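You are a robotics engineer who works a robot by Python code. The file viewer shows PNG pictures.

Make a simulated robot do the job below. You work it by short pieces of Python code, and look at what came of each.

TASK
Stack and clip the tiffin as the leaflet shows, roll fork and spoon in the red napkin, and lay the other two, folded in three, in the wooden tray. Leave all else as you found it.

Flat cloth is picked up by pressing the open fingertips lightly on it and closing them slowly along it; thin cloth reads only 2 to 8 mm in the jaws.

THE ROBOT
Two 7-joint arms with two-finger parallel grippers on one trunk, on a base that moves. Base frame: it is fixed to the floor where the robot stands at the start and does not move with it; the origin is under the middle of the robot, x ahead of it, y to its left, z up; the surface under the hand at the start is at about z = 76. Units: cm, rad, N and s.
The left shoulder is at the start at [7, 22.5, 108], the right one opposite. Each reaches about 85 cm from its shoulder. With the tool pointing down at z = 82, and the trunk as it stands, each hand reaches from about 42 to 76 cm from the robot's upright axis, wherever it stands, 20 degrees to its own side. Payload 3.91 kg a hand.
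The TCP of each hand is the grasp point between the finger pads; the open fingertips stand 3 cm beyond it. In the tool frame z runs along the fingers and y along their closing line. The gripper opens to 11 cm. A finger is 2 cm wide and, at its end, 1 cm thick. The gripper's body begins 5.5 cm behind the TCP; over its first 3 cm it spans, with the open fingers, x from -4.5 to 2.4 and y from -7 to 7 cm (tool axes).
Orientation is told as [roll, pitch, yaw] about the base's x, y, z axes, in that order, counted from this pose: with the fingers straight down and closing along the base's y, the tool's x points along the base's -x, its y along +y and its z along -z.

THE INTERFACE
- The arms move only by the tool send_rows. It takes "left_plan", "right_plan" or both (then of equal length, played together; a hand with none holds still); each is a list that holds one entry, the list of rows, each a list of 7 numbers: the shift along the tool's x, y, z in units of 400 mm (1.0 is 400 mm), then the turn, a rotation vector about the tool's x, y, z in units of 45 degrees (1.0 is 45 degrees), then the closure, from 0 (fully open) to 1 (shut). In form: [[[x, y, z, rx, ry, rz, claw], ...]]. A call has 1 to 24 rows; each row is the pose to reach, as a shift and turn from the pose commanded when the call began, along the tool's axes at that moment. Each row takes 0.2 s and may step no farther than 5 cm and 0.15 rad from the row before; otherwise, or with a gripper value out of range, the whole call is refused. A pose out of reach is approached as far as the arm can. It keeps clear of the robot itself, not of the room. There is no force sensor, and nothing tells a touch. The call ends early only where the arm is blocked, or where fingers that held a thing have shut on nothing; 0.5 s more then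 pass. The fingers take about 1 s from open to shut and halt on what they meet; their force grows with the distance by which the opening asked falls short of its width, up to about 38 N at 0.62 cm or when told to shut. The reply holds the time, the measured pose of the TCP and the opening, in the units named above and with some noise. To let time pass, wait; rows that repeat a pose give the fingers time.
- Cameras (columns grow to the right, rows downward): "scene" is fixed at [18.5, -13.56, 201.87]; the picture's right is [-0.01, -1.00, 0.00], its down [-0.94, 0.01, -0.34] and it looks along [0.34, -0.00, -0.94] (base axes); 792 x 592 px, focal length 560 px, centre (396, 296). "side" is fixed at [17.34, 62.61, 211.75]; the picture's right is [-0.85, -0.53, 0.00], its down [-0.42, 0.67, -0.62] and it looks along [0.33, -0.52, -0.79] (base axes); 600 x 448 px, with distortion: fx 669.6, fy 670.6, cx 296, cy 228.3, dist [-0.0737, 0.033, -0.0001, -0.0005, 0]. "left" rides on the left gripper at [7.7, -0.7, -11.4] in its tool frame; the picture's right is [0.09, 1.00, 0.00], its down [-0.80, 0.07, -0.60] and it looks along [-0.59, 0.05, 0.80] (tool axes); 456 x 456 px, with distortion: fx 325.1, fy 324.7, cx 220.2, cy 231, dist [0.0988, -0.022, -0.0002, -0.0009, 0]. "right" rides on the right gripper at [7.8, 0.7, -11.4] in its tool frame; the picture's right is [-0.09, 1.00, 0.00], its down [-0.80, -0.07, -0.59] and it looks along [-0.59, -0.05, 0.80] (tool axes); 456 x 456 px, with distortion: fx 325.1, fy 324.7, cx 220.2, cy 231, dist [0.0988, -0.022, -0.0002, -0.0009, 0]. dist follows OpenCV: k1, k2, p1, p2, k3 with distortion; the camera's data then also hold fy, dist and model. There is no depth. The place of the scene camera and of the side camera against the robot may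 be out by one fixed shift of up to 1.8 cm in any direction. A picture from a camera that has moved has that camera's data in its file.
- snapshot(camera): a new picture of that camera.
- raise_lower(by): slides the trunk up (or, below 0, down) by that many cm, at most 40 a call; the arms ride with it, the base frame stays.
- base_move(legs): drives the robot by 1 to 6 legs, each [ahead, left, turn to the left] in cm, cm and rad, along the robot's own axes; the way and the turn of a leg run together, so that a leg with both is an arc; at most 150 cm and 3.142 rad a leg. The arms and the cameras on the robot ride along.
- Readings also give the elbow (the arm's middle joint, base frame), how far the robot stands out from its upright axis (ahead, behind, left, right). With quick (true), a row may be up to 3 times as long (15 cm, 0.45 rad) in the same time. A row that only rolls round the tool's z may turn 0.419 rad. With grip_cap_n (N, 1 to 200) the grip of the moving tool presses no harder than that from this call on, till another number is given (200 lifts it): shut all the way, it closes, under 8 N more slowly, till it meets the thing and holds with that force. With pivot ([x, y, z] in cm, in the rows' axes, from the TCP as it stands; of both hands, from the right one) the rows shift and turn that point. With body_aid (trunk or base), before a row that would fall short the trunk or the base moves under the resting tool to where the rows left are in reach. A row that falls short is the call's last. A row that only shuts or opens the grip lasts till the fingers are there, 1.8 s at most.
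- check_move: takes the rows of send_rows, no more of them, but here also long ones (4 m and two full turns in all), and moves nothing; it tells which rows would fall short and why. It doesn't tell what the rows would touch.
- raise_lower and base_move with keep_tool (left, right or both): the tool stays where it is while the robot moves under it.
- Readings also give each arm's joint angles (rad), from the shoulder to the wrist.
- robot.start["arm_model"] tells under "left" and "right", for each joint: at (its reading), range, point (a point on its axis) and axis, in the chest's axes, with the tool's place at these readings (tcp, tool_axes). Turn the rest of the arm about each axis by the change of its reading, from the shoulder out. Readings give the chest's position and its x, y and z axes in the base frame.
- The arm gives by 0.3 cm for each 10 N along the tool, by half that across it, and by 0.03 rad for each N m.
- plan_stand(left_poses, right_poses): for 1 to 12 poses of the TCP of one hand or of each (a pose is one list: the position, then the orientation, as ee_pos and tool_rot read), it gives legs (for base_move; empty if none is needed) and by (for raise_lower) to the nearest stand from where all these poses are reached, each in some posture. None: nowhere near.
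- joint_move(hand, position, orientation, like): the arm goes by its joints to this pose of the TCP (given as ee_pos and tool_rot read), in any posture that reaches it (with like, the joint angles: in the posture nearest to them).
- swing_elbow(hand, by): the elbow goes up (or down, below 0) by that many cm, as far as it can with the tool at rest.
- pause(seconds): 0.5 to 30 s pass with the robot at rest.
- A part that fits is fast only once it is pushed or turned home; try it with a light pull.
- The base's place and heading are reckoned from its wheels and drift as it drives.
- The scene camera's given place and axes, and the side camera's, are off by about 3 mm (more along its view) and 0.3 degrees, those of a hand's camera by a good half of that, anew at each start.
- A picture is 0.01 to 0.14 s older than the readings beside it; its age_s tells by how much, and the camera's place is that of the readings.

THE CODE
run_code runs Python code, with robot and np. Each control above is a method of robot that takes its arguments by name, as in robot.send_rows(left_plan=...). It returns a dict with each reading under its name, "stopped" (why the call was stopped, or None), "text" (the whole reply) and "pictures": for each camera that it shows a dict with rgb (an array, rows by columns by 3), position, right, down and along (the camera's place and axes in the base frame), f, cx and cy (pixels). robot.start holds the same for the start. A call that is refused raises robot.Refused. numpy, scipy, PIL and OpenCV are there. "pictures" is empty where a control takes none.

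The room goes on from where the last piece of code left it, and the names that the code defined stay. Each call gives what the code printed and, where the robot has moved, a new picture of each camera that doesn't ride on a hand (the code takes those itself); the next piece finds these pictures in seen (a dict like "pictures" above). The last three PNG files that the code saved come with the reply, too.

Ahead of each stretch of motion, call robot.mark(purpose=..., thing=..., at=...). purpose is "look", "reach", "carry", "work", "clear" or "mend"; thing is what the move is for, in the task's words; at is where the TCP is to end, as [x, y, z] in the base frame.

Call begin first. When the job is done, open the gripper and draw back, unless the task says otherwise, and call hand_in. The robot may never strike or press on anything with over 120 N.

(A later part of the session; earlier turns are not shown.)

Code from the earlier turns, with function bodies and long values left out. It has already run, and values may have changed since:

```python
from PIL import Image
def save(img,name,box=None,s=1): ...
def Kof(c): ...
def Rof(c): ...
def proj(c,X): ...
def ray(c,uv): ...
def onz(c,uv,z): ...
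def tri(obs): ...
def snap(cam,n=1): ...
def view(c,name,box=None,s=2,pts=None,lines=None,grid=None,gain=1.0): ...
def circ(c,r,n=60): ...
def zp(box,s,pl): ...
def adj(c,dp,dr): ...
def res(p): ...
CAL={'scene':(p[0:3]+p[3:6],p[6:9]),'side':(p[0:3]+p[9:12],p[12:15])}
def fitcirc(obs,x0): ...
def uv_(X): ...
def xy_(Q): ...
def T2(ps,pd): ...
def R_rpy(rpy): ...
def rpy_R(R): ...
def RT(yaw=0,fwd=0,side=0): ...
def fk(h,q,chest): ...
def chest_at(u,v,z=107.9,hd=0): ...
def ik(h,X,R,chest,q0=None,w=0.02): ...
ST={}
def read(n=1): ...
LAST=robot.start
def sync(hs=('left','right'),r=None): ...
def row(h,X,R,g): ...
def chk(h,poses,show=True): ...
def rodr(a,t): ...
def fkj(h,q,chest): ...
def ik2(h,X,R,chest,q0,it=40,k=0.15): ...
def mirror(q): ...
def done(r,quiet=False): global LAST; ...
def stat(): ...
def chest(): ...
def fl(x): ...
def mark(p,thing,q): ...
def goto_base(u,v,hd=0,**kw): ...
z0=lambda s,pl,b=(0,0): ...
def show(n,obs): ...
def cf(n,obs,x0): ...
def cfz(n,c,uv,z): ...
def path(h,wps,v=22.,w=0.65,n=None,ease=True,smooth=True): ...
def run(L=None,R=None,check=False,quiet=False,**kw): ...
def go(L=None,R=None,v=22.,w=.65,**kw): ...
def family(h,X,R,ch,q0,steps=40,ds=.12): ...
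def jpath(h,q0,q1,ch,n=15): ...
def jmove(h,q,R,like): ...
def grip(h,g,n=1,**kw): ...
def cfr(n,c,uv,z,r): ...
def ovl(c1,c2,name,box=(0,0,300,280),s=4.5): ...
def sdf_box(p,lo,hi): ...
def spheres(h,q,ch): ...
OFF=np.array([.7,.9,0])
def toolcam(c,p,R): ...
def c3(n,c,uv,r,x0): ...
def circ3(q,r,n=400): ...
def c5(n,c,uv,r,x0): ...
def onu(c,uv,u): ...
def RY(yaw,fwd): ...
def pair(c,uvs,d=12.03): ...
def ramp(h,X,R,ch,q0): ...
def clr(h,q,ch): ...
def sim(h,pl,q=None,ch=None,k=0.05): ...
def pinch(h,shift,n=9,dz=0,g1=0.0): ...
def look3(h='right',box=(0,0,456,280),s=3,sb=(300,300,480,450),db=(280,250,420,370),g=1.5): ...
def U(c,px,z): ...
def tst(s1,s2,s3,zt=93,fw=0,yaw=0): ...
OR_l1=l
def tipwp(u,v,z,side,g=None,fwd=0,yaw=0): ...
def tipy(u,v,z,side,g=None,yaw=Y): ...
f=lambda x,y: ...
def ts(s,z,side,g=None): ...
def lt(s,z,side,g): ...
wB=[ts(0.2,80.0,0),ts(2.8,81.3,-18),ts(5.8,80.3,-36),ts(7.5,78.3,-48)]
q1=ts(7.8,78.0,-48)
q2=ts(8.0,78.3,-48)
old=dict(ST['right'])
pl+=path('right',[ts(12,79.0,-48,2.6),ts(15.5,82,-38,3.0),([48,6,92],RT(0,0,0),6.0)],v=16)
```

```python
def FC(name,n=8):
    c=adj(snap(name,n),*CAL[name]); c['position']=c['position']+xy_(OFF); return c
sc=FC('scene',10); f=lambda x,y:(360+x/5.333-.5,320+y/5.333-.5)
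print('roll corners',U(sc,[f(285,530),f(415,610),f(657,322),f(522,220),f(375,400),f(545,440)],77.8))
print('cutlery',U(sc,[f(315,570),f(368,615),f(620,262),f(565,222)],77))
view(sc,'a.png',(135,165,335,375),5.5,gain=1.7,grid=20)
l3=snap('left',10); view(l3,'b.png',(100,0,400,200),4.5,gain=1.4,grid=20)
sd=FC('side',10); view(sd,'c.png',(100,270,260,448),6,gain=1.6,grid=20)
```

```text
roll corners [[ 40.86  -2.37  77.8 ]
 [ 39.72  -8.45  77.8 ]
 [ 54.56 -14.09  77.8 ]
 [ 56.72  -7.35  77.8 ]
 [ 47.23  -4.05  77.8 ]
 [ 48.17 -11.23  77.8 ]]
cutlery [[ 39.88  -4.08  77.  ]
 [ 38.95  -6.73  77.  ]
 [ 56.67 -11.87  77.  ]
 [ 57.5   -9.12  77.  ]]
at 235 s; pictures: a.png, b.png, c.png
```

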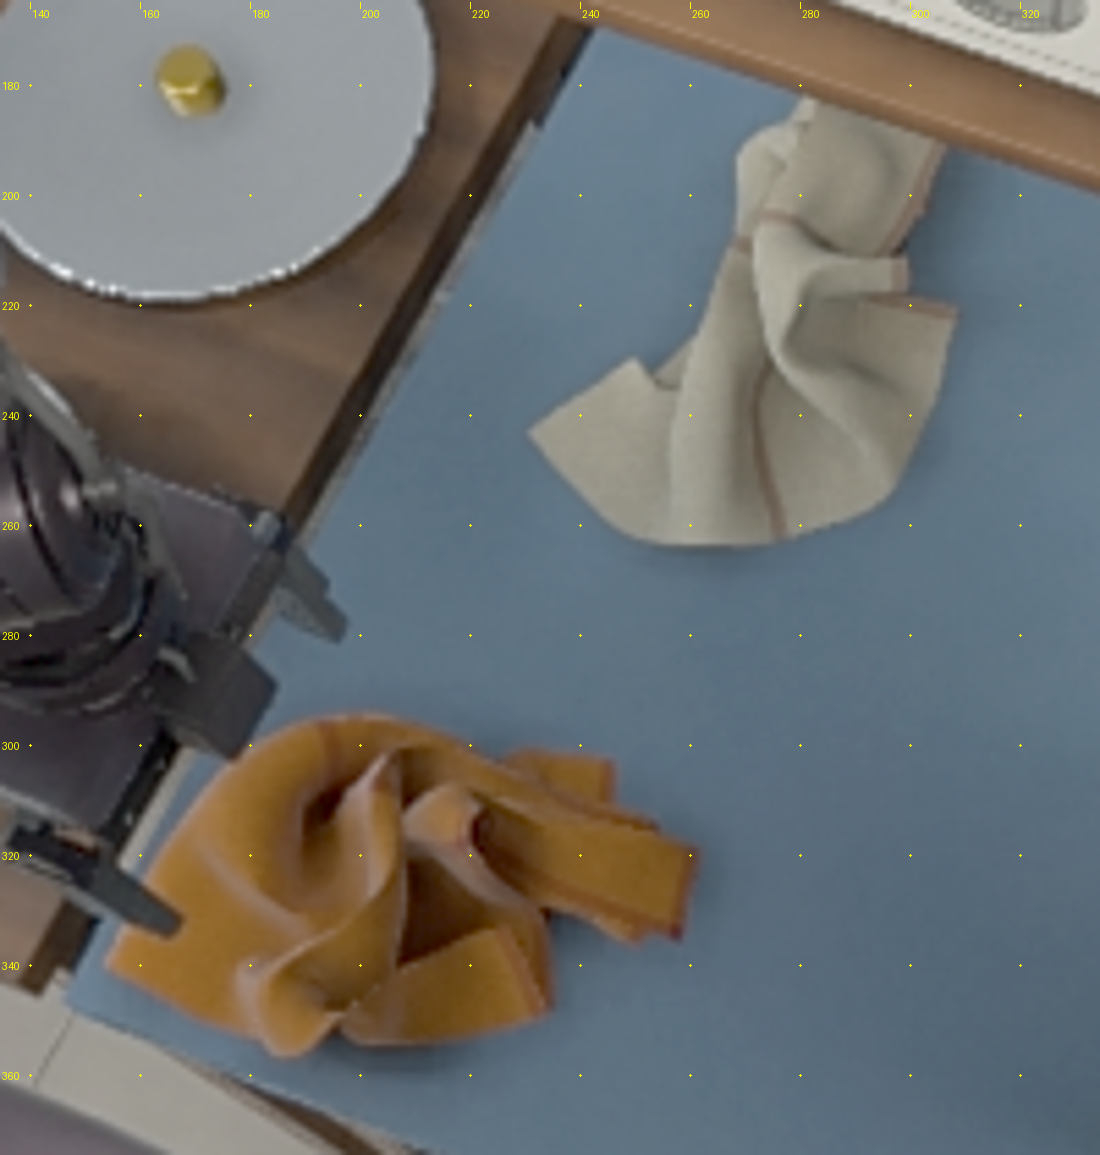

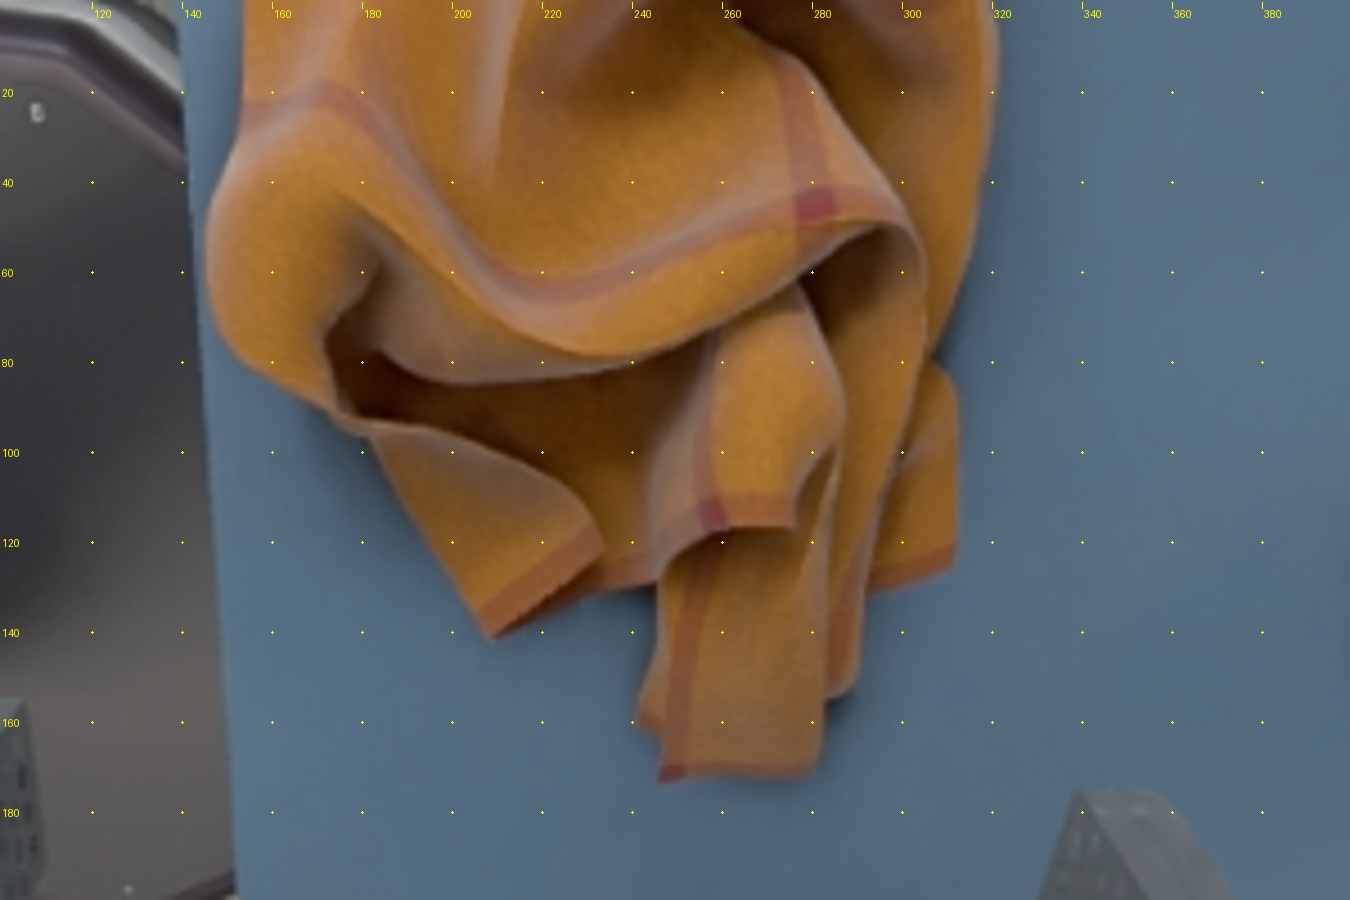

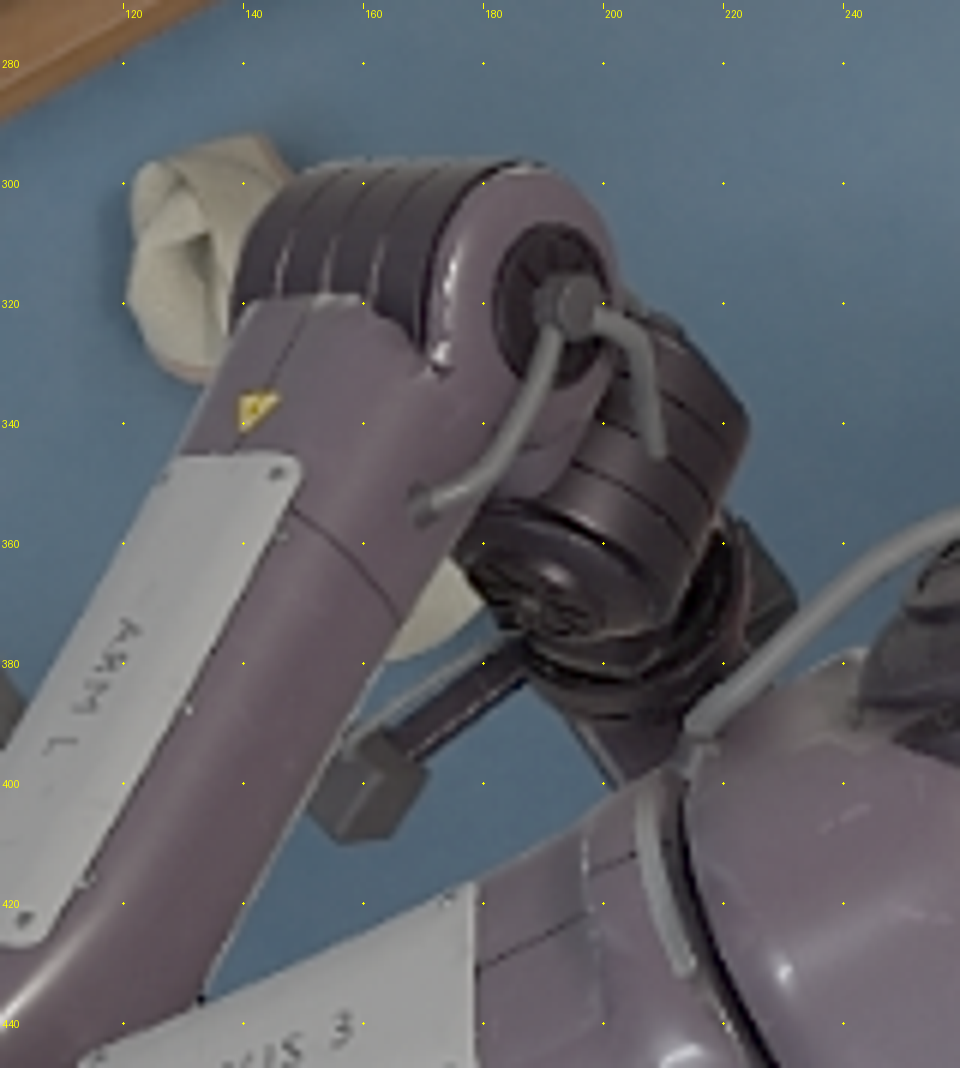

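```python
for nm,p1,p3,ps in [('C2',(337,167),(311,125),(246,303.5)),('D',(253,221),(246,173),(258,335)),('C1',(238,165),(233,121),(226,333)),('fold',(205,185),(208,141),(233,348)),('centre',(304,73),(281,45),(204,305)),('C2 pleat',(314,173),(293,131),(245.5,311.5)),('C2 edge',(340,124),(312,90),(229,301))]:
    X,e=tri([(OR_l1,p1),(l3,p3),(sc,ps)]); print(nm,uv_(X),e,' on table:',U(OR_l1,[p1],76.2),U(l3,[p3],76.2),U(sc,[ps],76.2))
print('P and edges',U(sc,[(153.5,339.5),(160,326.5),(172,308),(165,345.5),(180,352)],76.2))
print('table corner',U(sc,[(147,346),(185,363),(180,285),(240,175)],76))
print('cream',U(sc,[(230.5,243),(250,229.5),(248,261),(277,262.5),(297,254),(308.5,221),(290,218.5)],76.2))
for nm,p1,p3 in [('estop',(28,41),None)]: pass
view(l3,'a.png',(0,0,240,270),4,gain=1.6,grid=20); view(OR_l1,'b.png',(0,0,240,270),4,gain=1.6,grid=20)
view(sc,'c.png',(0,130,260,380),4,gain=1.4,grid=20)
```

```text
C2 [52.51 44.64 75.62] [array([ 0.3, -1.5]), array([0.8, 1.4]), array([-0.2,  0.5])]  on table: [[52.28 44.76 76.2 ]] [[52.2  44.97 76.2 ]] [[52.51 44.42 76.2 ]]
D [46.11 38.42 75.97] [array([ 1.6, -0.5]), array([1.6, 1.1]), array([-0.7,  1.4])]  on table: [[45.92 38.5  76.2 ]] [[45.86 38.66 76.2 ]] [[46.43 38.34 76.2 ]]
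C1 [43.67 45.03 77.68] [array([ 1.3, -1.1]), array([1.7, 1.7]), array([-0.7,  1.1])]  on table: [[43.73 44.25 76.2 ]] [[43.58 44.72 76.2 ]] [[44.21 45.58 76.2 ]]
fold [41.14 42.31 76.63] [array([ 1.8, -0.1]), array([1.4, 1. ]), array([-0.8,  1.2])]  on table: [[40.99 42.05 76.2 ]] [[40.98 42.24 76.2 ]] [[41.53 42.41 76.2 ]]
centre [47.28 52.3  78.95] [array([ 5.9, -1.2]), array([4.4, 2. ]), array([-1.3,  3. ])]  on table: [[47.6  51.73 76.2 ]] [[47.34 52.1  76.2 ]] [[48.6  53.64 76.2 ]]
C2 pleat [50.66 43.87 75.61] [array([ 0., -1.]), array([0.9, 1. ]), array([-0.2,  0.4])]  on table: [[50.47 44.05 76.2 ]] [[50.39 44.17 76.2 ]] [[50.64 43.64 76.2 ]]
C2 edge [51.43 48.44 76.26] [array([ 1.4, -0.6]), array([0.9, 0.5]), array([-0.2,  0.8])]  on table: [[51.36 48.37 76.2 ]] [[51.35 48.46 76.2 ]] [[51.64 48.51 76.2 ]]
P and edges [[36.78 60.72 76.2 ]
 [40.13 60.85 76.2 ]
 [45.22 60.43 76.2 ]
 [36.46 57.5  76.2 ]
 [36.31 53.49 76.2 ]]
table corner [[34.88 61.46 76.  ]
 [34.42 51.25 76.  ]
 [51.17 61.57 76.  ]
 [84.18 61.67 76.  ]]
cream [[65.57 55.07 76.2 ]
 [70.68 52.17 76.2 ]
 [62.69 48.85 76.2 ]
 [64.86 42.   76.2 ]
 [68.7  38.34 76.2 ]
 [78.09 39.38 76.2 ]
 [77.08 44.05 76.2 ]]
at 235 s; pictures: a.png, b.png, c.png
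```

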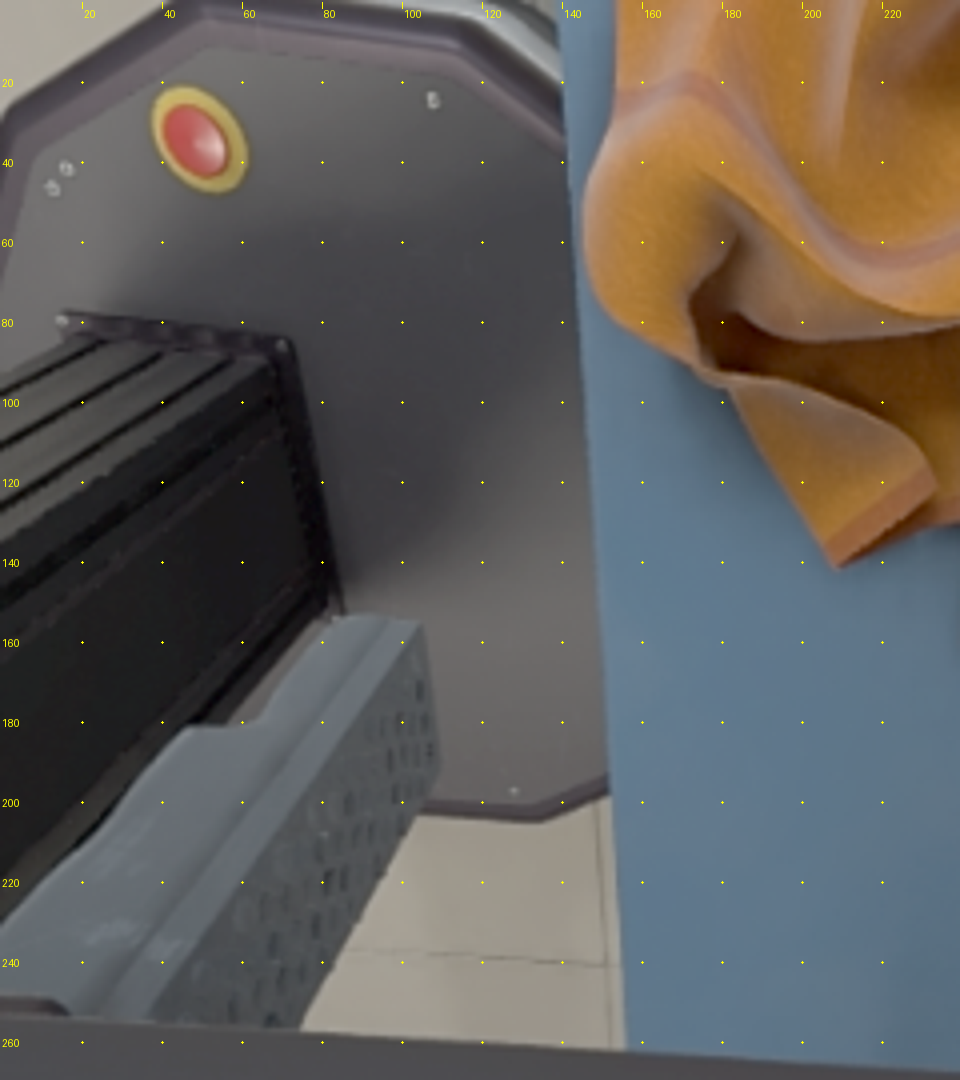

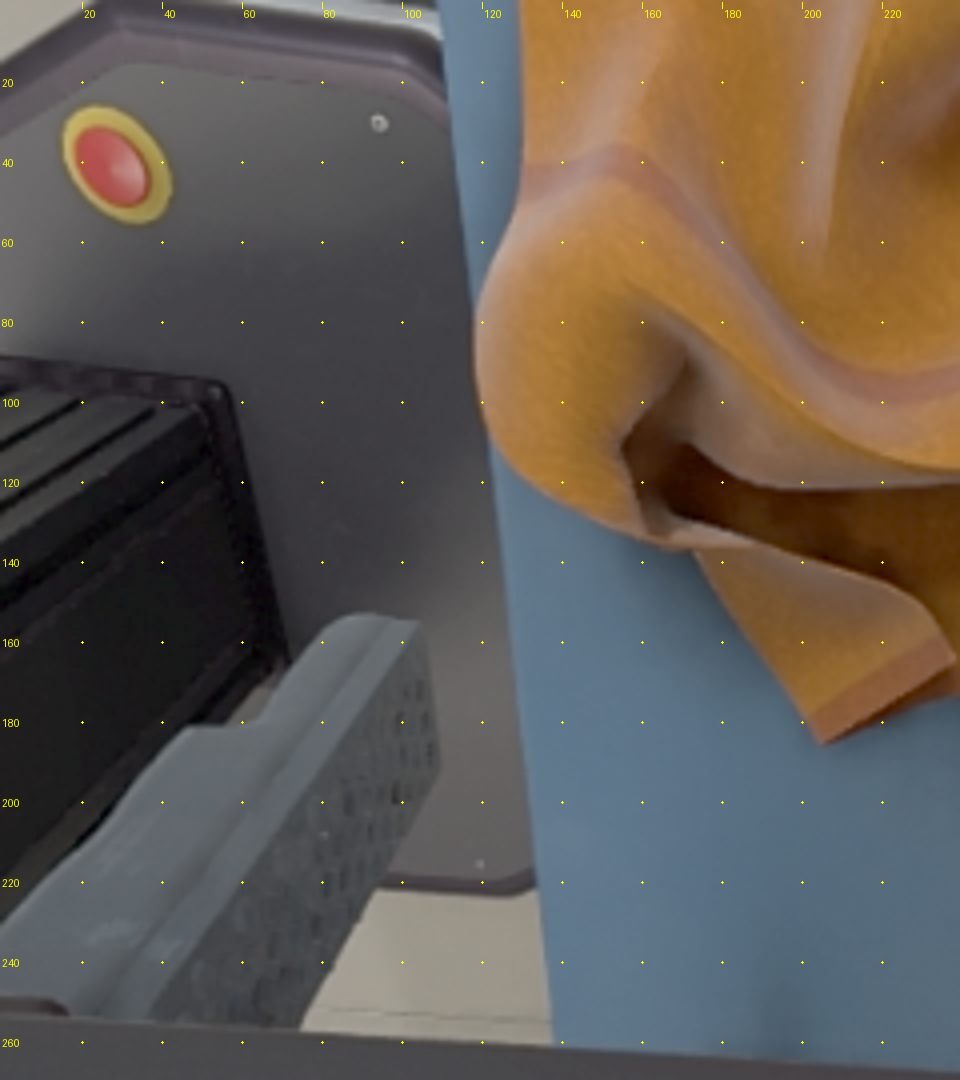

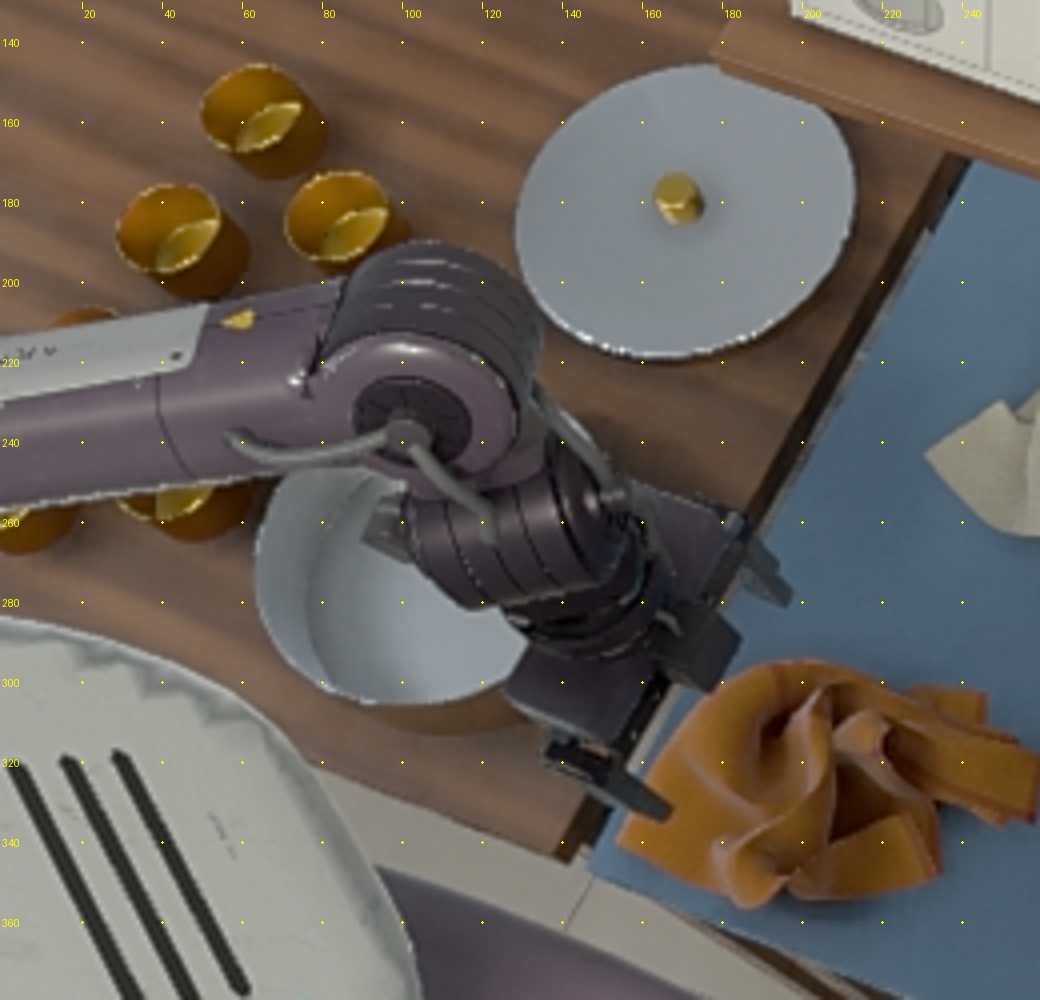

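```python
for p1,p3 in [((94,30),(108,25)),((119,215),(128,197)),((53,95),(70,86))]:
    X,e=tri([(OR_l1,p1),(l3,p3)]); print(uv_(X),e)
zb=float(X[2])
print('outline',U(l3,[(0,28),(48,0),(115,6),(139,22),(106,203),(134,205),(151,199)],zb))
print('scene outline',U(sc,[(297,431),(335,425),(360,431),(372,455),(382,490)],zb))
s0=adj(robot.start['pictures']['scene'],*CAL['scene']); s0['position']=s0['position']+xy_(OFF)
view(s0,'a.png',(40,200,200,340),6,gain=1.4,grid=10)
for z in (82,85,88): print(z,U(s0,[(63,270),(95,305),(152,255),(120,226)],z))
```

```text
[18.17 46.69 28.45] [array([0.1, 0.2]), array([-0.1, -0.2])]
[17.94  3.67 26.87] [array([0.4, 0.2]), array([-0.4, -0.2])]
[ 5.56 32.37 23.  ] [array([0.6, 0.8]), array([-0.5, -0.8])]
outline [[-7.05 42.59 23.  ]
 [ 4.64 49.02 23.  ]
 [18.69 49.66 23.  ]
 [23.66 47.37 23.  ]
 [ 9.99 -1.64 23.  ]
 [18.65 -1.58 23.  ]
 [24.11  1.16 23.  ]]
scene outline [[32.07 31.48 23.  ]
 [38.   21.05 23.  ]
 [39.07 12.98 23.  ]
 [33.65  6.79 23.  ]
 [25.2   0.18 23.  ]]
82 [[43.53 85.77 82.  ]
 [38.64 74.22 82.  ]
 [54.27 68.24 82.  ]
 [58.28 79.21 82.  ]]
85 [[43.03 83.52 85.  ]
 [38.27 72.25 85.  ]
 [53.5  66.42 85.  ]
 [57.42 77.12 85.  ]]
88 [[42.53 81.26 88.  ]
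 [37.89 70.29 88.  ]
 [52.74 64.6  88.  ]
 [56.55 75.03 88.  ]]
at 235 s; pictures: a.png
```

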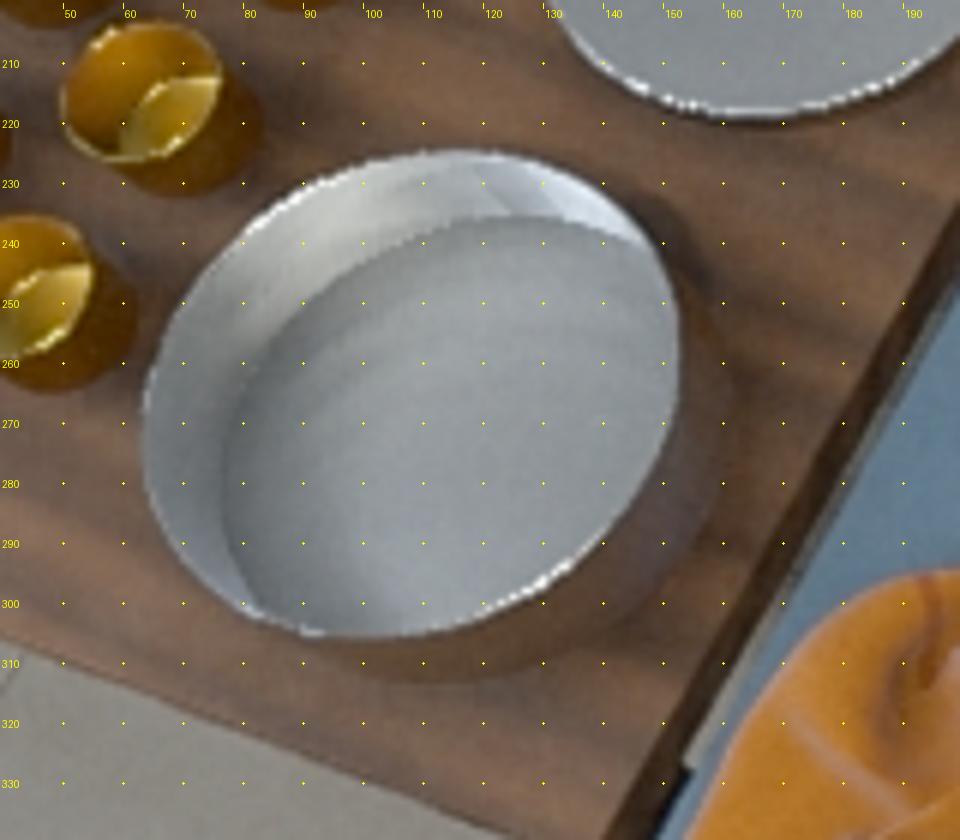

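```python
def tp(u,v,z,yaw,fwd=0,side=0,g=None):
    R=RT(yaw,fwd,side); return (np.array([u,v,z],float)-3*uv_(R[:,2]),R,g)
def simw(h,wps,ch,q0,start=None):
    old=dict(ST[h])
    if start: ST[h].update(p=xy_(start[0]),R=start[1])
    pl=path(h,wps); ST[h].update(old)
    q=np.array(q0,float); out=[]
    for X,R,g in pl:
        q,e,mg,P_=ik2(h,X,R,ch,q,it=10,k=.08); out.append((e,mg,*clr(h,q,ch),*uv_(P_[3])))
    out=np.array(out); print(h,'n',len(pl),'maxerr %.2f minmg %.2f shelf %.1f tif %.1f'%(out[:,0].max(),out[:,1].min(),out[:,2].min(),out[:,3].min()),'q',q,'elb',out[-1,4:]); return q
for bv,bu in ((32,12),(34,10)):
    ch=chest_at(bu+.3,bv,140.4,.5); print('base',bu,bv)
    d=np.array([bu-12,bv-24,0])
    sL=(uv_(ST['left']['p'])+d,ST['left']['R']); sR=(uv_(ST['right']['p'])+d,ST['right']['R'])
    L1=[tp(38.2,58.1,82,-3),tp(38.2,58.1,76,-3)]; R1=[tp(51,45.8,84,106),tp(51,45.8,76,106)]
    ql=simw('left',L1,ch,LAST['left_joint angles'],sL); qr=simw('right',R1,ch,LAST['right_joint angles'],sR)
    L2=[tp(41,55,88,-45,15),tp(43,47,110,-90,55)]; R2=[tp(48,36,88,98,15),tp(43,20,110,90,55)]
    ql=simw('left',L2,ch,ql,L1[-1]); qr=simw('right',R2,ch,qr,R1[-1])
    L3=[tp(52,47,93,-90,45),tp(59,47,85,-90,40),tp(48,47,78,-90,40)]; R3=[tp(52,20,93,90,45),tp(59,20,85,90,40),tp(48,20,78,90,40)]
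    ql=simw('left',L3,ch,ql,L2[-1]); qr=simw('right',R3,ch,qr,R2[-1])
    L4=[tp(42,47,84,-90,15),tp(39,47,76,-90,0),tp(48,47,84,-90,0),tp(56,47,78,-90,-20)]; R4=[tp(42,20,84,90,15),tp(39,20,76,90,0),tp(48,20,84,90,0),tp(56,20,78,90,-20)]
    ql=simw('left',L4,ch,ql,L3[-1]); qr=simw('right',R4,ch,qr,R3[-1])
```

```text
base 12 32
left n 15 maxerr 0.00 minmg 0.02 shelf 21.3 tif 77.6 q [ 0.45  0.97 -1.47  1.66 -0.67 -0.61  1.86] elb [ 26.84  78.5  123.74]
right n 18 maxerr 0.00 minmg 0.06 shelf 14.0 tif 35.6 q [ 0.41 -0.34 -0.85  0.59 -0.23 -1.1  -0.74] elb [ 31.53  21.33 115.63]
left n 15 maxerr 35.52 minmg 0.01 shelf 24.5 tif 63.6 q [ 1.57  0.75 -2.47  2.5  -0.46 -1.77  1.05] elb [ 41.45  74.49 138.76]
right n 11 maxerr 5.63 minmg 0.01 shelf 16.6 tif 28.3 q [ 1.43  0.7  -2.36  2.5  -0.34 -1.83  0.91] elb [ 42.69  -8.37 135.88]
left n 13 maxerr 7.40 minmg 0.01 shelf 14.2 tif 63.0 q [ 0.99  0.43 -2.56  1.6   0.4  -1.08  0.52] elb [ 40.95  66.47 123.75]
right n 13 maxerr 3.31 minmg 0.01 shelf 14.8 tif 34.5 q [ 1.02  0.33 -2.56  1.6   0.21 -1.14  0.75] elb [ 42.97   1.31 124.18]
left n 14 maxerr 0.09 minmg 0.09 shelf -0.5 tif 66.9 q [ 0.96 -0.09 -2.    0.19 -1.22  0.33  0.39] elb [ 42.78  50.39 122.78]
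right n 14 maxerr 0.08 minmg 0.06 shelf -0.1 tif 28.7 q [ 0.96 -0.13 -2.08  0.2  -1.2   0.4   0.48] elb [ 42.87  15.51 122.89]
base 10 34
left n 15 maxerr 0.00 minmg 0.02 shelf 23.1 tif 77.6 q [ 0.52  0.9  -1.51  1.62 -0.72 -0.61  1.92] elb [ 26.77  79.13 122.91]
right n 18 maxerr 0.00 minmg 0.09 shelf 14.2 tif 37.5 q [ 0.43 -0.31 -0.79  0.6  -0.24 -1.11 -0.79] elb [ 30.17  22.45 115.56]
left n 15 maxerr 4.90 minmg 0.01 shelf 24.8 tif 72.1 q [ 1.42  0.79 -2.27  2.5  -0.45 -1.74  0.91] elb [ 38.35  77.27 135.88]
right n 11 maxerr 6.26 minmg 0.01 shelf 16.6 tif 30.4 q [ 1.59  0.77 -2.46  2.5  -0.39 -1.71  0.99] elb [ 39.84  -7.94 139.6 ]
left n 13 maxerr 2.42 minmg 0.01 shelf 14.9 tif 66.4 q [ 1.04  0.35 -2.56  1.57  0.18 -1.08  0.74] elb [ 40.59  66.11 124.54]
right n 13 maxerr 5.54 minmg 0.01 shelf 14.9 tif 34.9 q [ 1.02  0.41 -2.55  1.58  0.28 -1.07  0.64] elb [ 40.23   0.95 124.52]
left n 14 maxerr 1.74 minmg 0.01 shelf 1.4 tif 65.7 q [ 1.   -0.18 -2.56  0.26 -0.92  0.83  0.84] elb [ 40.71  50.6  123.24]
right n 14 maxerr 0.01 minmg 0.07 shelf 1.3 tif 30.9 q [ 1.   -0.13 -2.5   0.24 -0.99  0.76  0.73] elb [ 41.13  17.12 123.11]
at 235 s; pictures: none, as the robot has not moved
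```

```python
import time
seeds=[np.array(s) for s in ([0.66,0.9,-1.3,1.8,-1.0,-0.5,0.8],[0.0,0.1,-0.5,1.7,0,-1.3,-0.5],[1.2,0.8,-2.0,2.0,-0.6,-0.5,0.8])]
def best(h,wp,ch):
    b=(-9,None)
    for s in seeds:
        q,e,mg,P_=ik2(h,xy_(wp[0]),wp[1],ch,s,it=45,k=.25)
        if e<.3 and mg>b[0]: b=(mg,q)
    return b
t0=time.time()
for bu in (-6,0,6):
  for cz in (128,136,144):
    ch=chest_at(bu+.3,32,cz,0); out=[]
    for nm,h,wp in [('P','left',tp(38.2,58.1,76,-3)),('C2','right',tp(51,45.8,76,106)),('hi f30','left',tp(40,45.5,108,-90,30)),('hi f60','left',tp(40,45.5,108,-90,60)),('hi f80','left',tp(40,45.5,108,-90,80)),('hi s40','left',tp(40,45.5,108,-90,15,-40)),('mid','left',tp(60,45.5,88,-90,35)),('F','left',tp(42,45.5,76,-90)),('f2','left',tp(57,45.5,78,-90,-5))]:
        m,q=best(h,wp,ch); out.append('%s %.2f'%(nm,m))
    print(bu,cz,' | '.join(out))
print(time.time()-t0)
```

```text
-6 128 P 0.43 | C2 -9.00 | hi f30 0.21 | hi f60 -9.00 | hi f80 0.05 | hi s40 0.36 | mid 0.69 | F 0.44 | f2 0.32
-6 136 P 0.55 | C2 -9.00 | hi f30 0.26 | hi f60 0.12 | hi f80 0.26 | hi s40 0.42 | mid 0.89 | F 0.53 | f2 -9.00
-6 144 P 0.68 | C2 -9.00 | hi f30 0.37 | hi f60 0.30 | hi f80 0.41 | hi s40 0.54 | mid 0.75 | F 0.52 | f2 -9.00
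0 128 P 0.45 | C2 -9.00 | hi f30 -9.00 | hi f60 -9.00 | hi f80 -9.00 | hi s40 0.14 | mid 0.69 | F 0.44 | f2 0.36
0 136 P 0.59 | C2 -9.00 | hi f30 0.06 | hi f60 -9.00 | hi f80 0.16 | hi s40 0.20 | mid 0.91 | F 0.54 | f2 0.40
0 144 P 0.74 | C2 -9.00 | hi f30 0.20 | hi f60 0.23 | hi f80 0.42 | hi s40 0.34 | mid 0.91 | F 0.67 | f2 -9.00
6 128 P 0.48 | C2 0.07 | hi f30 -9.00 | hi f60 -9.00 | hi f80 -9.00 | hi s40 -9.00 | mid 0.61 | F 0.43 | f2 0.39
6 136 P 0.66 | C2 -9.00 | hi f30 -9.00 | hi f60 -9.00 | hi f80 0.09 | hi s40 0.01 | mid 0.83 | F 0.55 | f2 0.44
6 144 P 0.82 | C2 -9.00 | hi f30 0.05 | hi f60 0.14 | hi f80 0.37 | hi s40 0.16 | mid 0.99 | F 0.70 | f2 0.39
1.695375680923462
at 235 s; pictures: none, as the robot has not moved
```

```python
for bv in (40,45):
 for bu in (-2,2,6):
  for cz in (134,140):
    ch=chest_at(bu+.3,bv,cz,0); out=[]; c0=40
    for nm,h,wp in [('P','left',tp(38.2,58.1,76,-3)),('C2','right',tp(51,45.8,76,106)),('hiL','left',tp(40,c0+13.5,108,-90,15,-40)),('hiR','right',tp(40,c0-13.5,108,90,15,40)),('hiL0','left',tp(40,c0+13.5,108,-90,0,-30)),('hiLf','left',tp(40,c0+13.5,108,-90,20,0)),('F','left',tp(42,c0+13.5,76,-90)),('f2L','left',tp(57,c0+13.5,78,-90,-5)),('f2R','right',tp(57,c0-13.5,78,90,-5))]:
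        m,q=best(h,wp,ch); out.append('%s %.2f'%(nm,m))
    print(bv,bu,cz,' | '.join(out))
```

```text
40 -2 134 P 0.47 | C2 0.10 | hiL 0.25 | hiR 0.25 | hiL0 0.44 | hiLf 0.21 | F 0.51 | f2L 0.37 | f2R 0.37
40 -2 140 P 0.58 | C2 -9.00 | hiL 0.33 | hiR 0.33 | hiL0 0.49 | hiLf 0.27 | F 0.60 | f2L -9.00 | f2R -9.00
40 2 134 P 0.48 | C2 0.20 | hiL 0.11 | hiR 0.11 | hiL0 0.30 | hiLf 0.07 | F 0.51 | f2L 0.42 | f2R 0.42
40 2 140 P 0.61 | C2 0.06 | hiL 0.20 | hiR 0.20 | hiL0 0.36 | hiLf 0.14 | F 0.61 | f2L 0.38 | f2R 0.38
40 6 134 P 0.50 | C2 0.29 | hiL -9.00 | hiR -9.00 | hiL0 0.15 | hiLf -9.00 | F 0.52 | f2L 0.42 | f2R 0.43
40 6 140 P 0.65 | C2 0.20 | hiL 0.08 | hiR 0.08 | hiL0 0.22 | hiLf 0.02 | F 0.63 | f2L 0.48 | f2R 0.48
45 -2 134 P 0.42 | C2 0.25 | hiL 0.24 | hiR 0.29 | hiL0 0.43 | hiLf 0.27 | F 0.48 | f2L 0.25 | f2R 0.42
45 -2 140 P 0.54 | C2 -9.00 | hiL 0.32 | hiR 0.37 | hiL0 0.49 | hiLf 0.33 | F 0.56 | f2L -9.00 | f2R -9.00
45 2 134 P 0.44 | C2 0.35 | hiL 0.10 | hiR 0.16 | hiL0 0.30 | hiLf 0.15 | F 0.48 | f2L 0.31 | f2R 0.44
45 2 140 P 0.56 | C2 0.26 | hiL 0.19 | hiR 0.24 | hiL0 0.36 | hiLf 0.21 | F 0.58 | f2L 0.25 | f2R 0.43
45 6 134 P 0.48 | C2 0.42 | hiL -9.00 | hiR 0.04 | hiL0 0.15 | hiLf 0.03 | F 0.51 | f2L 0.40 | f2R 0.44
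45 6 140 P 0.59 | C2 0.35 | hiL 0.07 | hiR 0.13 | hiL0 0.22 | hiLf 0.10 | F 0.59 | f2L 0.34 | f2R 0.51
at 235 s; pictures: none, as the robot has not moved
```

```python
s1=adj(robot.start['pictures']['side'],*CAL['side']); s1['position']=s1['position']+xy_(OFF)
th=np.linspace(0,2*np.pi,40); ring=[xy_(np.c_[2+27*np.cos(th),44+27*np.sin(th),0*th+z]) for z in (0,25)]
view(s0,'a.png',None,1.5,gain=1.4,lines=ring); view(s1,'b.png',None,1.7,gain=1.4,lines=ring)
```

```text
at 235 s; pictures: a.png, b.png
```

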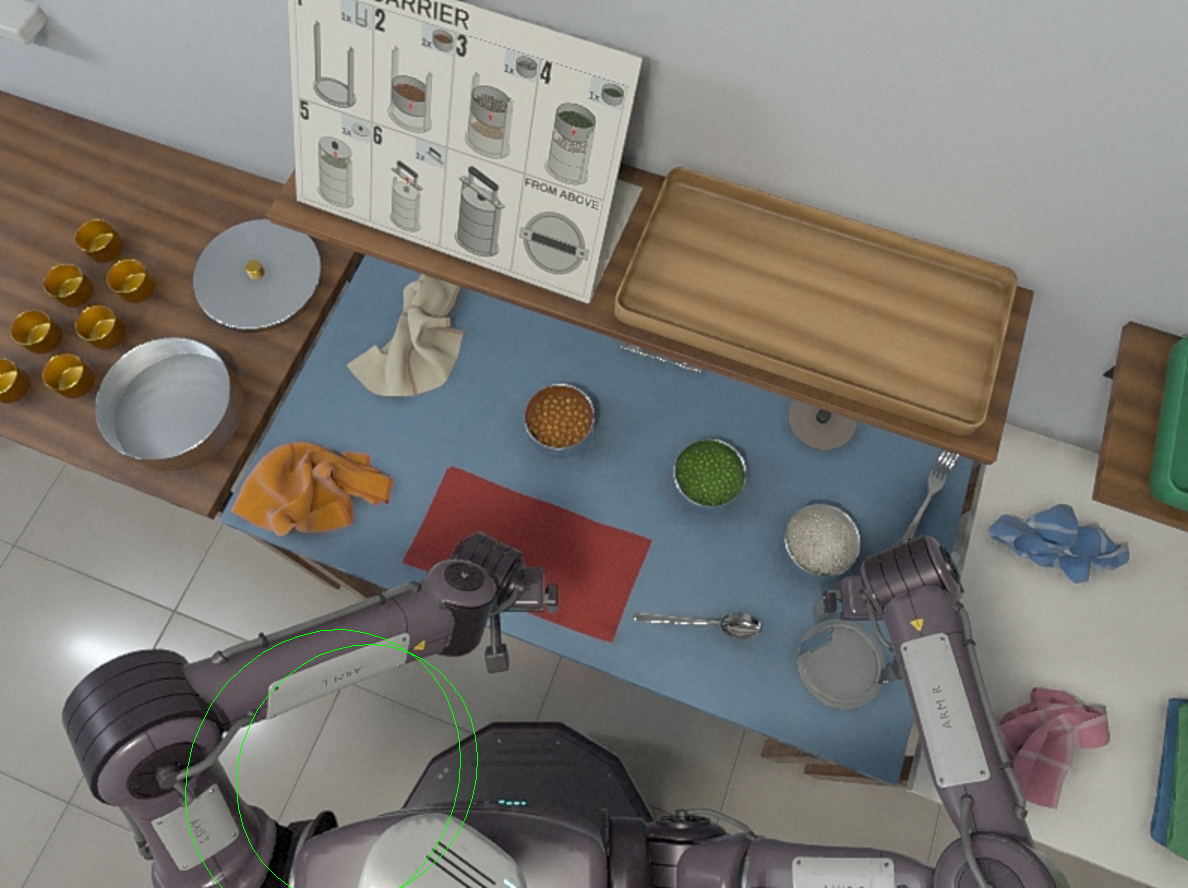

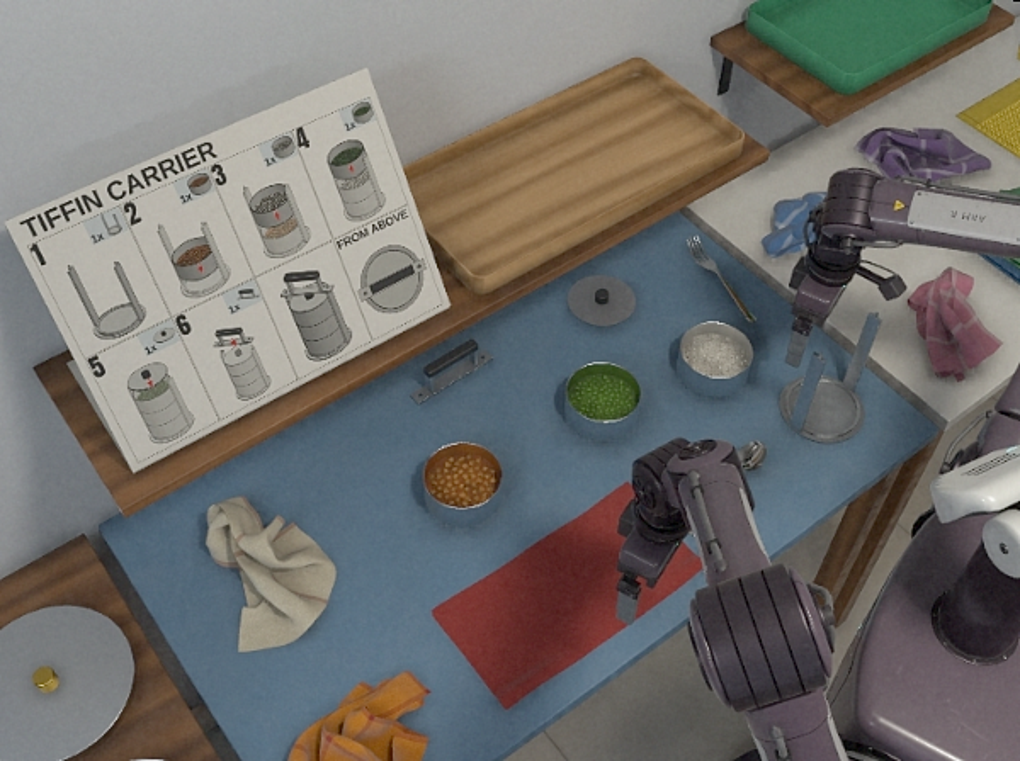

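```python
mark('reach','orange napkin',[38.2,58.1,79])
goto_base(2,43.5,0)
L1=[tp(38.0,58.6,83.5,-3,g=3.6)]; R1=[tp(51.2,45.0,83.5,106,g=1.0)]
go(L=L1+[tp(38.2,58.1,76,-3)],R=R1+[tp(51,45.8,76,106)],check=True,w=.7)
go(L=L1+[tp(38.2,58.1,76,-3),tp(39,56,88,-45,0,-10),tp(40,53.5,108,-90,0,-30),tp(58,53.5,90,-90,20,-10),tp(50,53.5,78,-90,35)],R=R1+[tp(51,45.8,76,106),tp(46,38,88,98,0,10),tp(40,26.5,108,90,0,30),tp(58,26.5,90,90,20,10),tp(50,26.5,78,90,35)],check=True)
```

```text
left uv [ 31.66  68.21 100.96] z [ 0.  0. -1.] x [0.01 1.   0.  ] open 11.0 q [ 0.67  1.17 -1.1   2.24 -1.46 -0.49  0.95] elb [ 17.94  93.16 130.5 ]
right uv [37.49 25.59 92.03] z [-0. -0. -1.] x [-1.    0.01 -0.  ] open 6.1 q [-0.27  0.1  -0.26  1.92  0.42 -1.63 -0.14] elb [  2.44  18.72 111.1 ]
base [ 1.75 44.06] hd -0.2 chest z 140.43 t 236.8
16 rows: every row is in reach
44 rows: every row is in reach
at 237 s; pictures: scene, side
```

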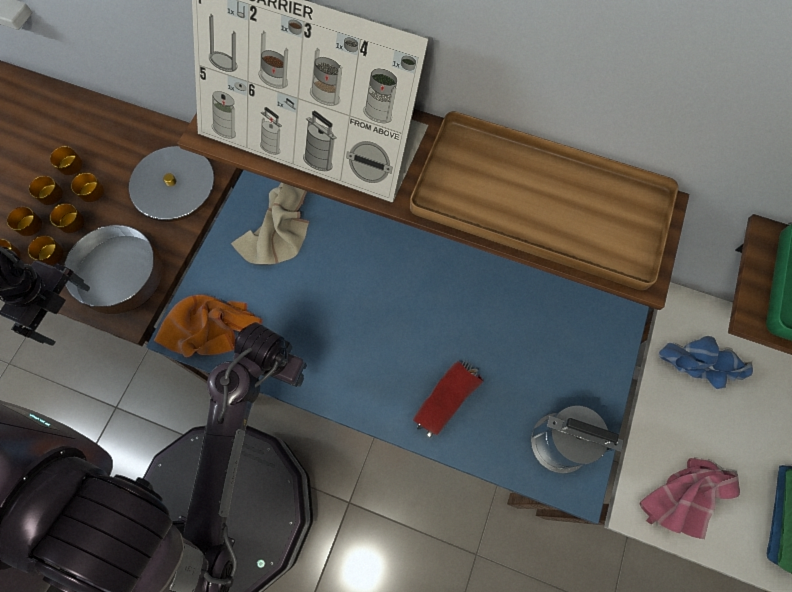

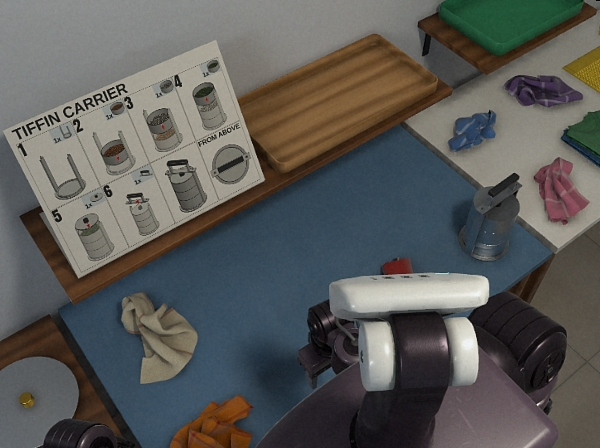

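```python
CR_sc=FC('scene',10); CR_sd=FC('side',10)
def two(name='a.png',box=(60,0,400,270),s=2.7,g=1.4,pts=None,n=5):
    l=snap('left',n); r=snap('right',n)
    i1=view(l,None,box,s,gain=g,grid=20,pts=pts); i2=view(r,None,box,s,gain=g,grid=20,pts=pts)
    im=Image.new('RGB',(i1.width*2+6,i1.height),(255,255,255)); im.paste(i1,(0,0)); im.paste(i2,(i1.width+6,0)); im.save(name); return l,r
go(L=L1,R=R1,w=.7)
l,r=two()
```

```text
left uv [38.1  58.45 86.49] z [-0.  0. -1.] x [-1.    0.05  0.  ] open 3.53 q [ 0.67  0.67 -1.34  1.61 -1.18 -0.68  2.24] elb [ 24.66  83.21 121.4 ]
right uv [51.29 44.94 86.5 ] z [-0. -0. -1.] x [ 0.27 -0.96  0.  ] open 1.0 q [ 0.41 -0.13 -0.5   0.98 -0.44 -1.38 -0.91] elb [ 22.02  26.04 114.  ]
base [ 1.76 44.06] hd -0.2 chest z 140.46 t 241.4
 err left [ 0.1  -0.15 -0.01] [0.23 0.1  0.04]
 err right [ 0.09 -0.06  0.  ] [-0.2   0.06 -0.16]
at 241 s; pictures: scene, side, a.png
```

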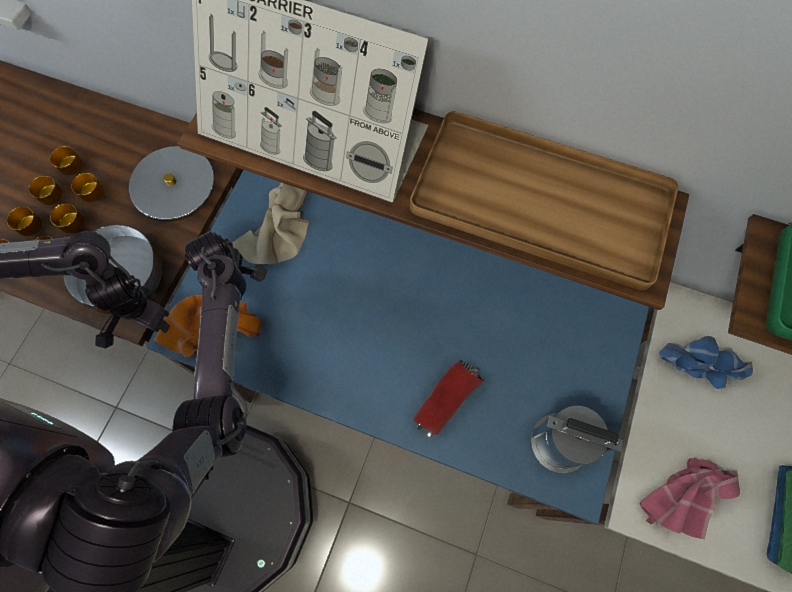

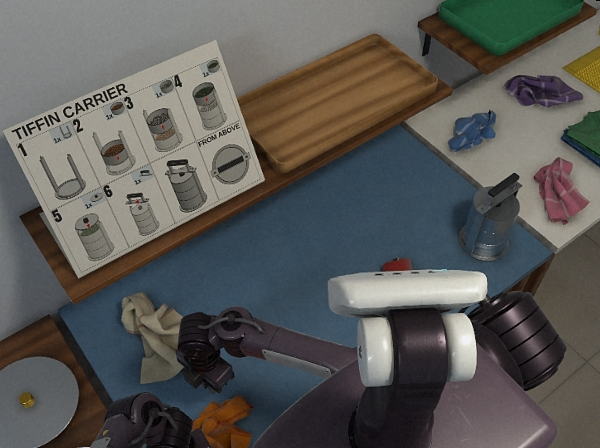

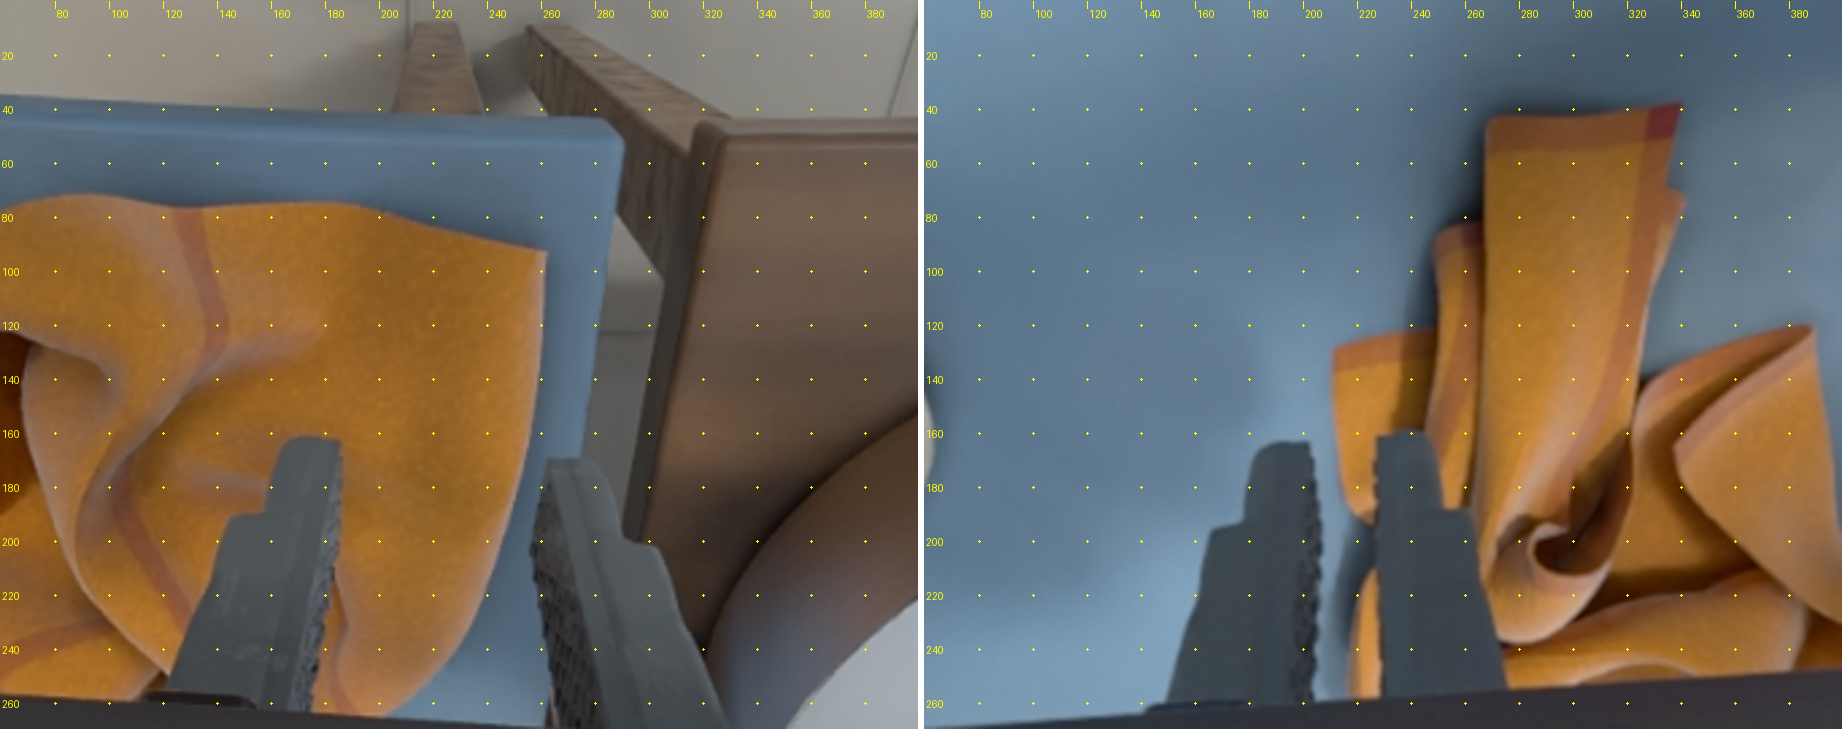

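```python
print('P',U(l,[(262,92.5),(260,130),(255,170),(230,86),(200,77),(150,75)],76.2))
print('table corner',U(l,[(290,52),(280,43),(275,160)],76.0))
print('C2',U(r,[(211,128),(212,155),(216,185),(226,194),(248,121)],76.2))
for z in (76.5,77.5): print('pleat',U(r,[(249,88),(249,120),(245,155),(267,45),(266,150)],z))
for nm,pr,p3 in [('pleat fold',(249,86),(289,153)),('tongue',(268,43),(280,171)),('D',(339,37),(246,173)),('C2',(211,128),(311,125))]:
    X,e=tri([(r,pr),(l3,p3)]); print(nm,uv_(X),e)
```

```text
P [[35.64 61.08 76.2 ]
 [37.97 61.22 76.2 ]
 [40.88 61.19 76.2 ]
 [35.33 59.06 76.2 ]
 [34.9  57.21 76.2 ]
 [34.93 54.2  76.2 ]]
table corner [[33.47 62.48 76.  ]
 [33.05 61.82 76.  ]
 [40.16 62.57 76.  ]]
C2 [[51.94 44.78 76.2 ]
 [51.54 46.63 76.2 ]
 [50.84 48.92 76.2 ]
 [49.94 49.54 76.2 ]
 [49.61 43.87 76.2 ]]
pleat [[50.07 41.85 76.5 ]
 [49.6  43.7  76.5 ]
 [49.3  46.08 76.5 ]
 [49.61 39.51 76.5 ]
 [47.95 45.46 76.5 ]]
pleat [[50.19 41.64 77.5 ]
 [49.75 43.41 77.5 ]
 [49.46 45.67 77.5 ]
 [49.75 39.41 77.5 ]
 [48.18 45.08 77.5 ]]
pleat fold [50.25 41.76 76.78] [array([-2.2,  0.9]), array([-1.2,  0.5])]
tongue [49.71 39.45 76.75] [array([-2.,  1.]), array([-0.9,  0.5])]
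D [45.78 38.56 76.19] [array([-2.3,  1.3]), array([-0.8,  0.6])]
C2 [52.07 44.88 76.13] [array([-2.3,  0.8]), array([-1.5,  0.5])]
at 241 s; pictures: none, as the robot has not moved
```

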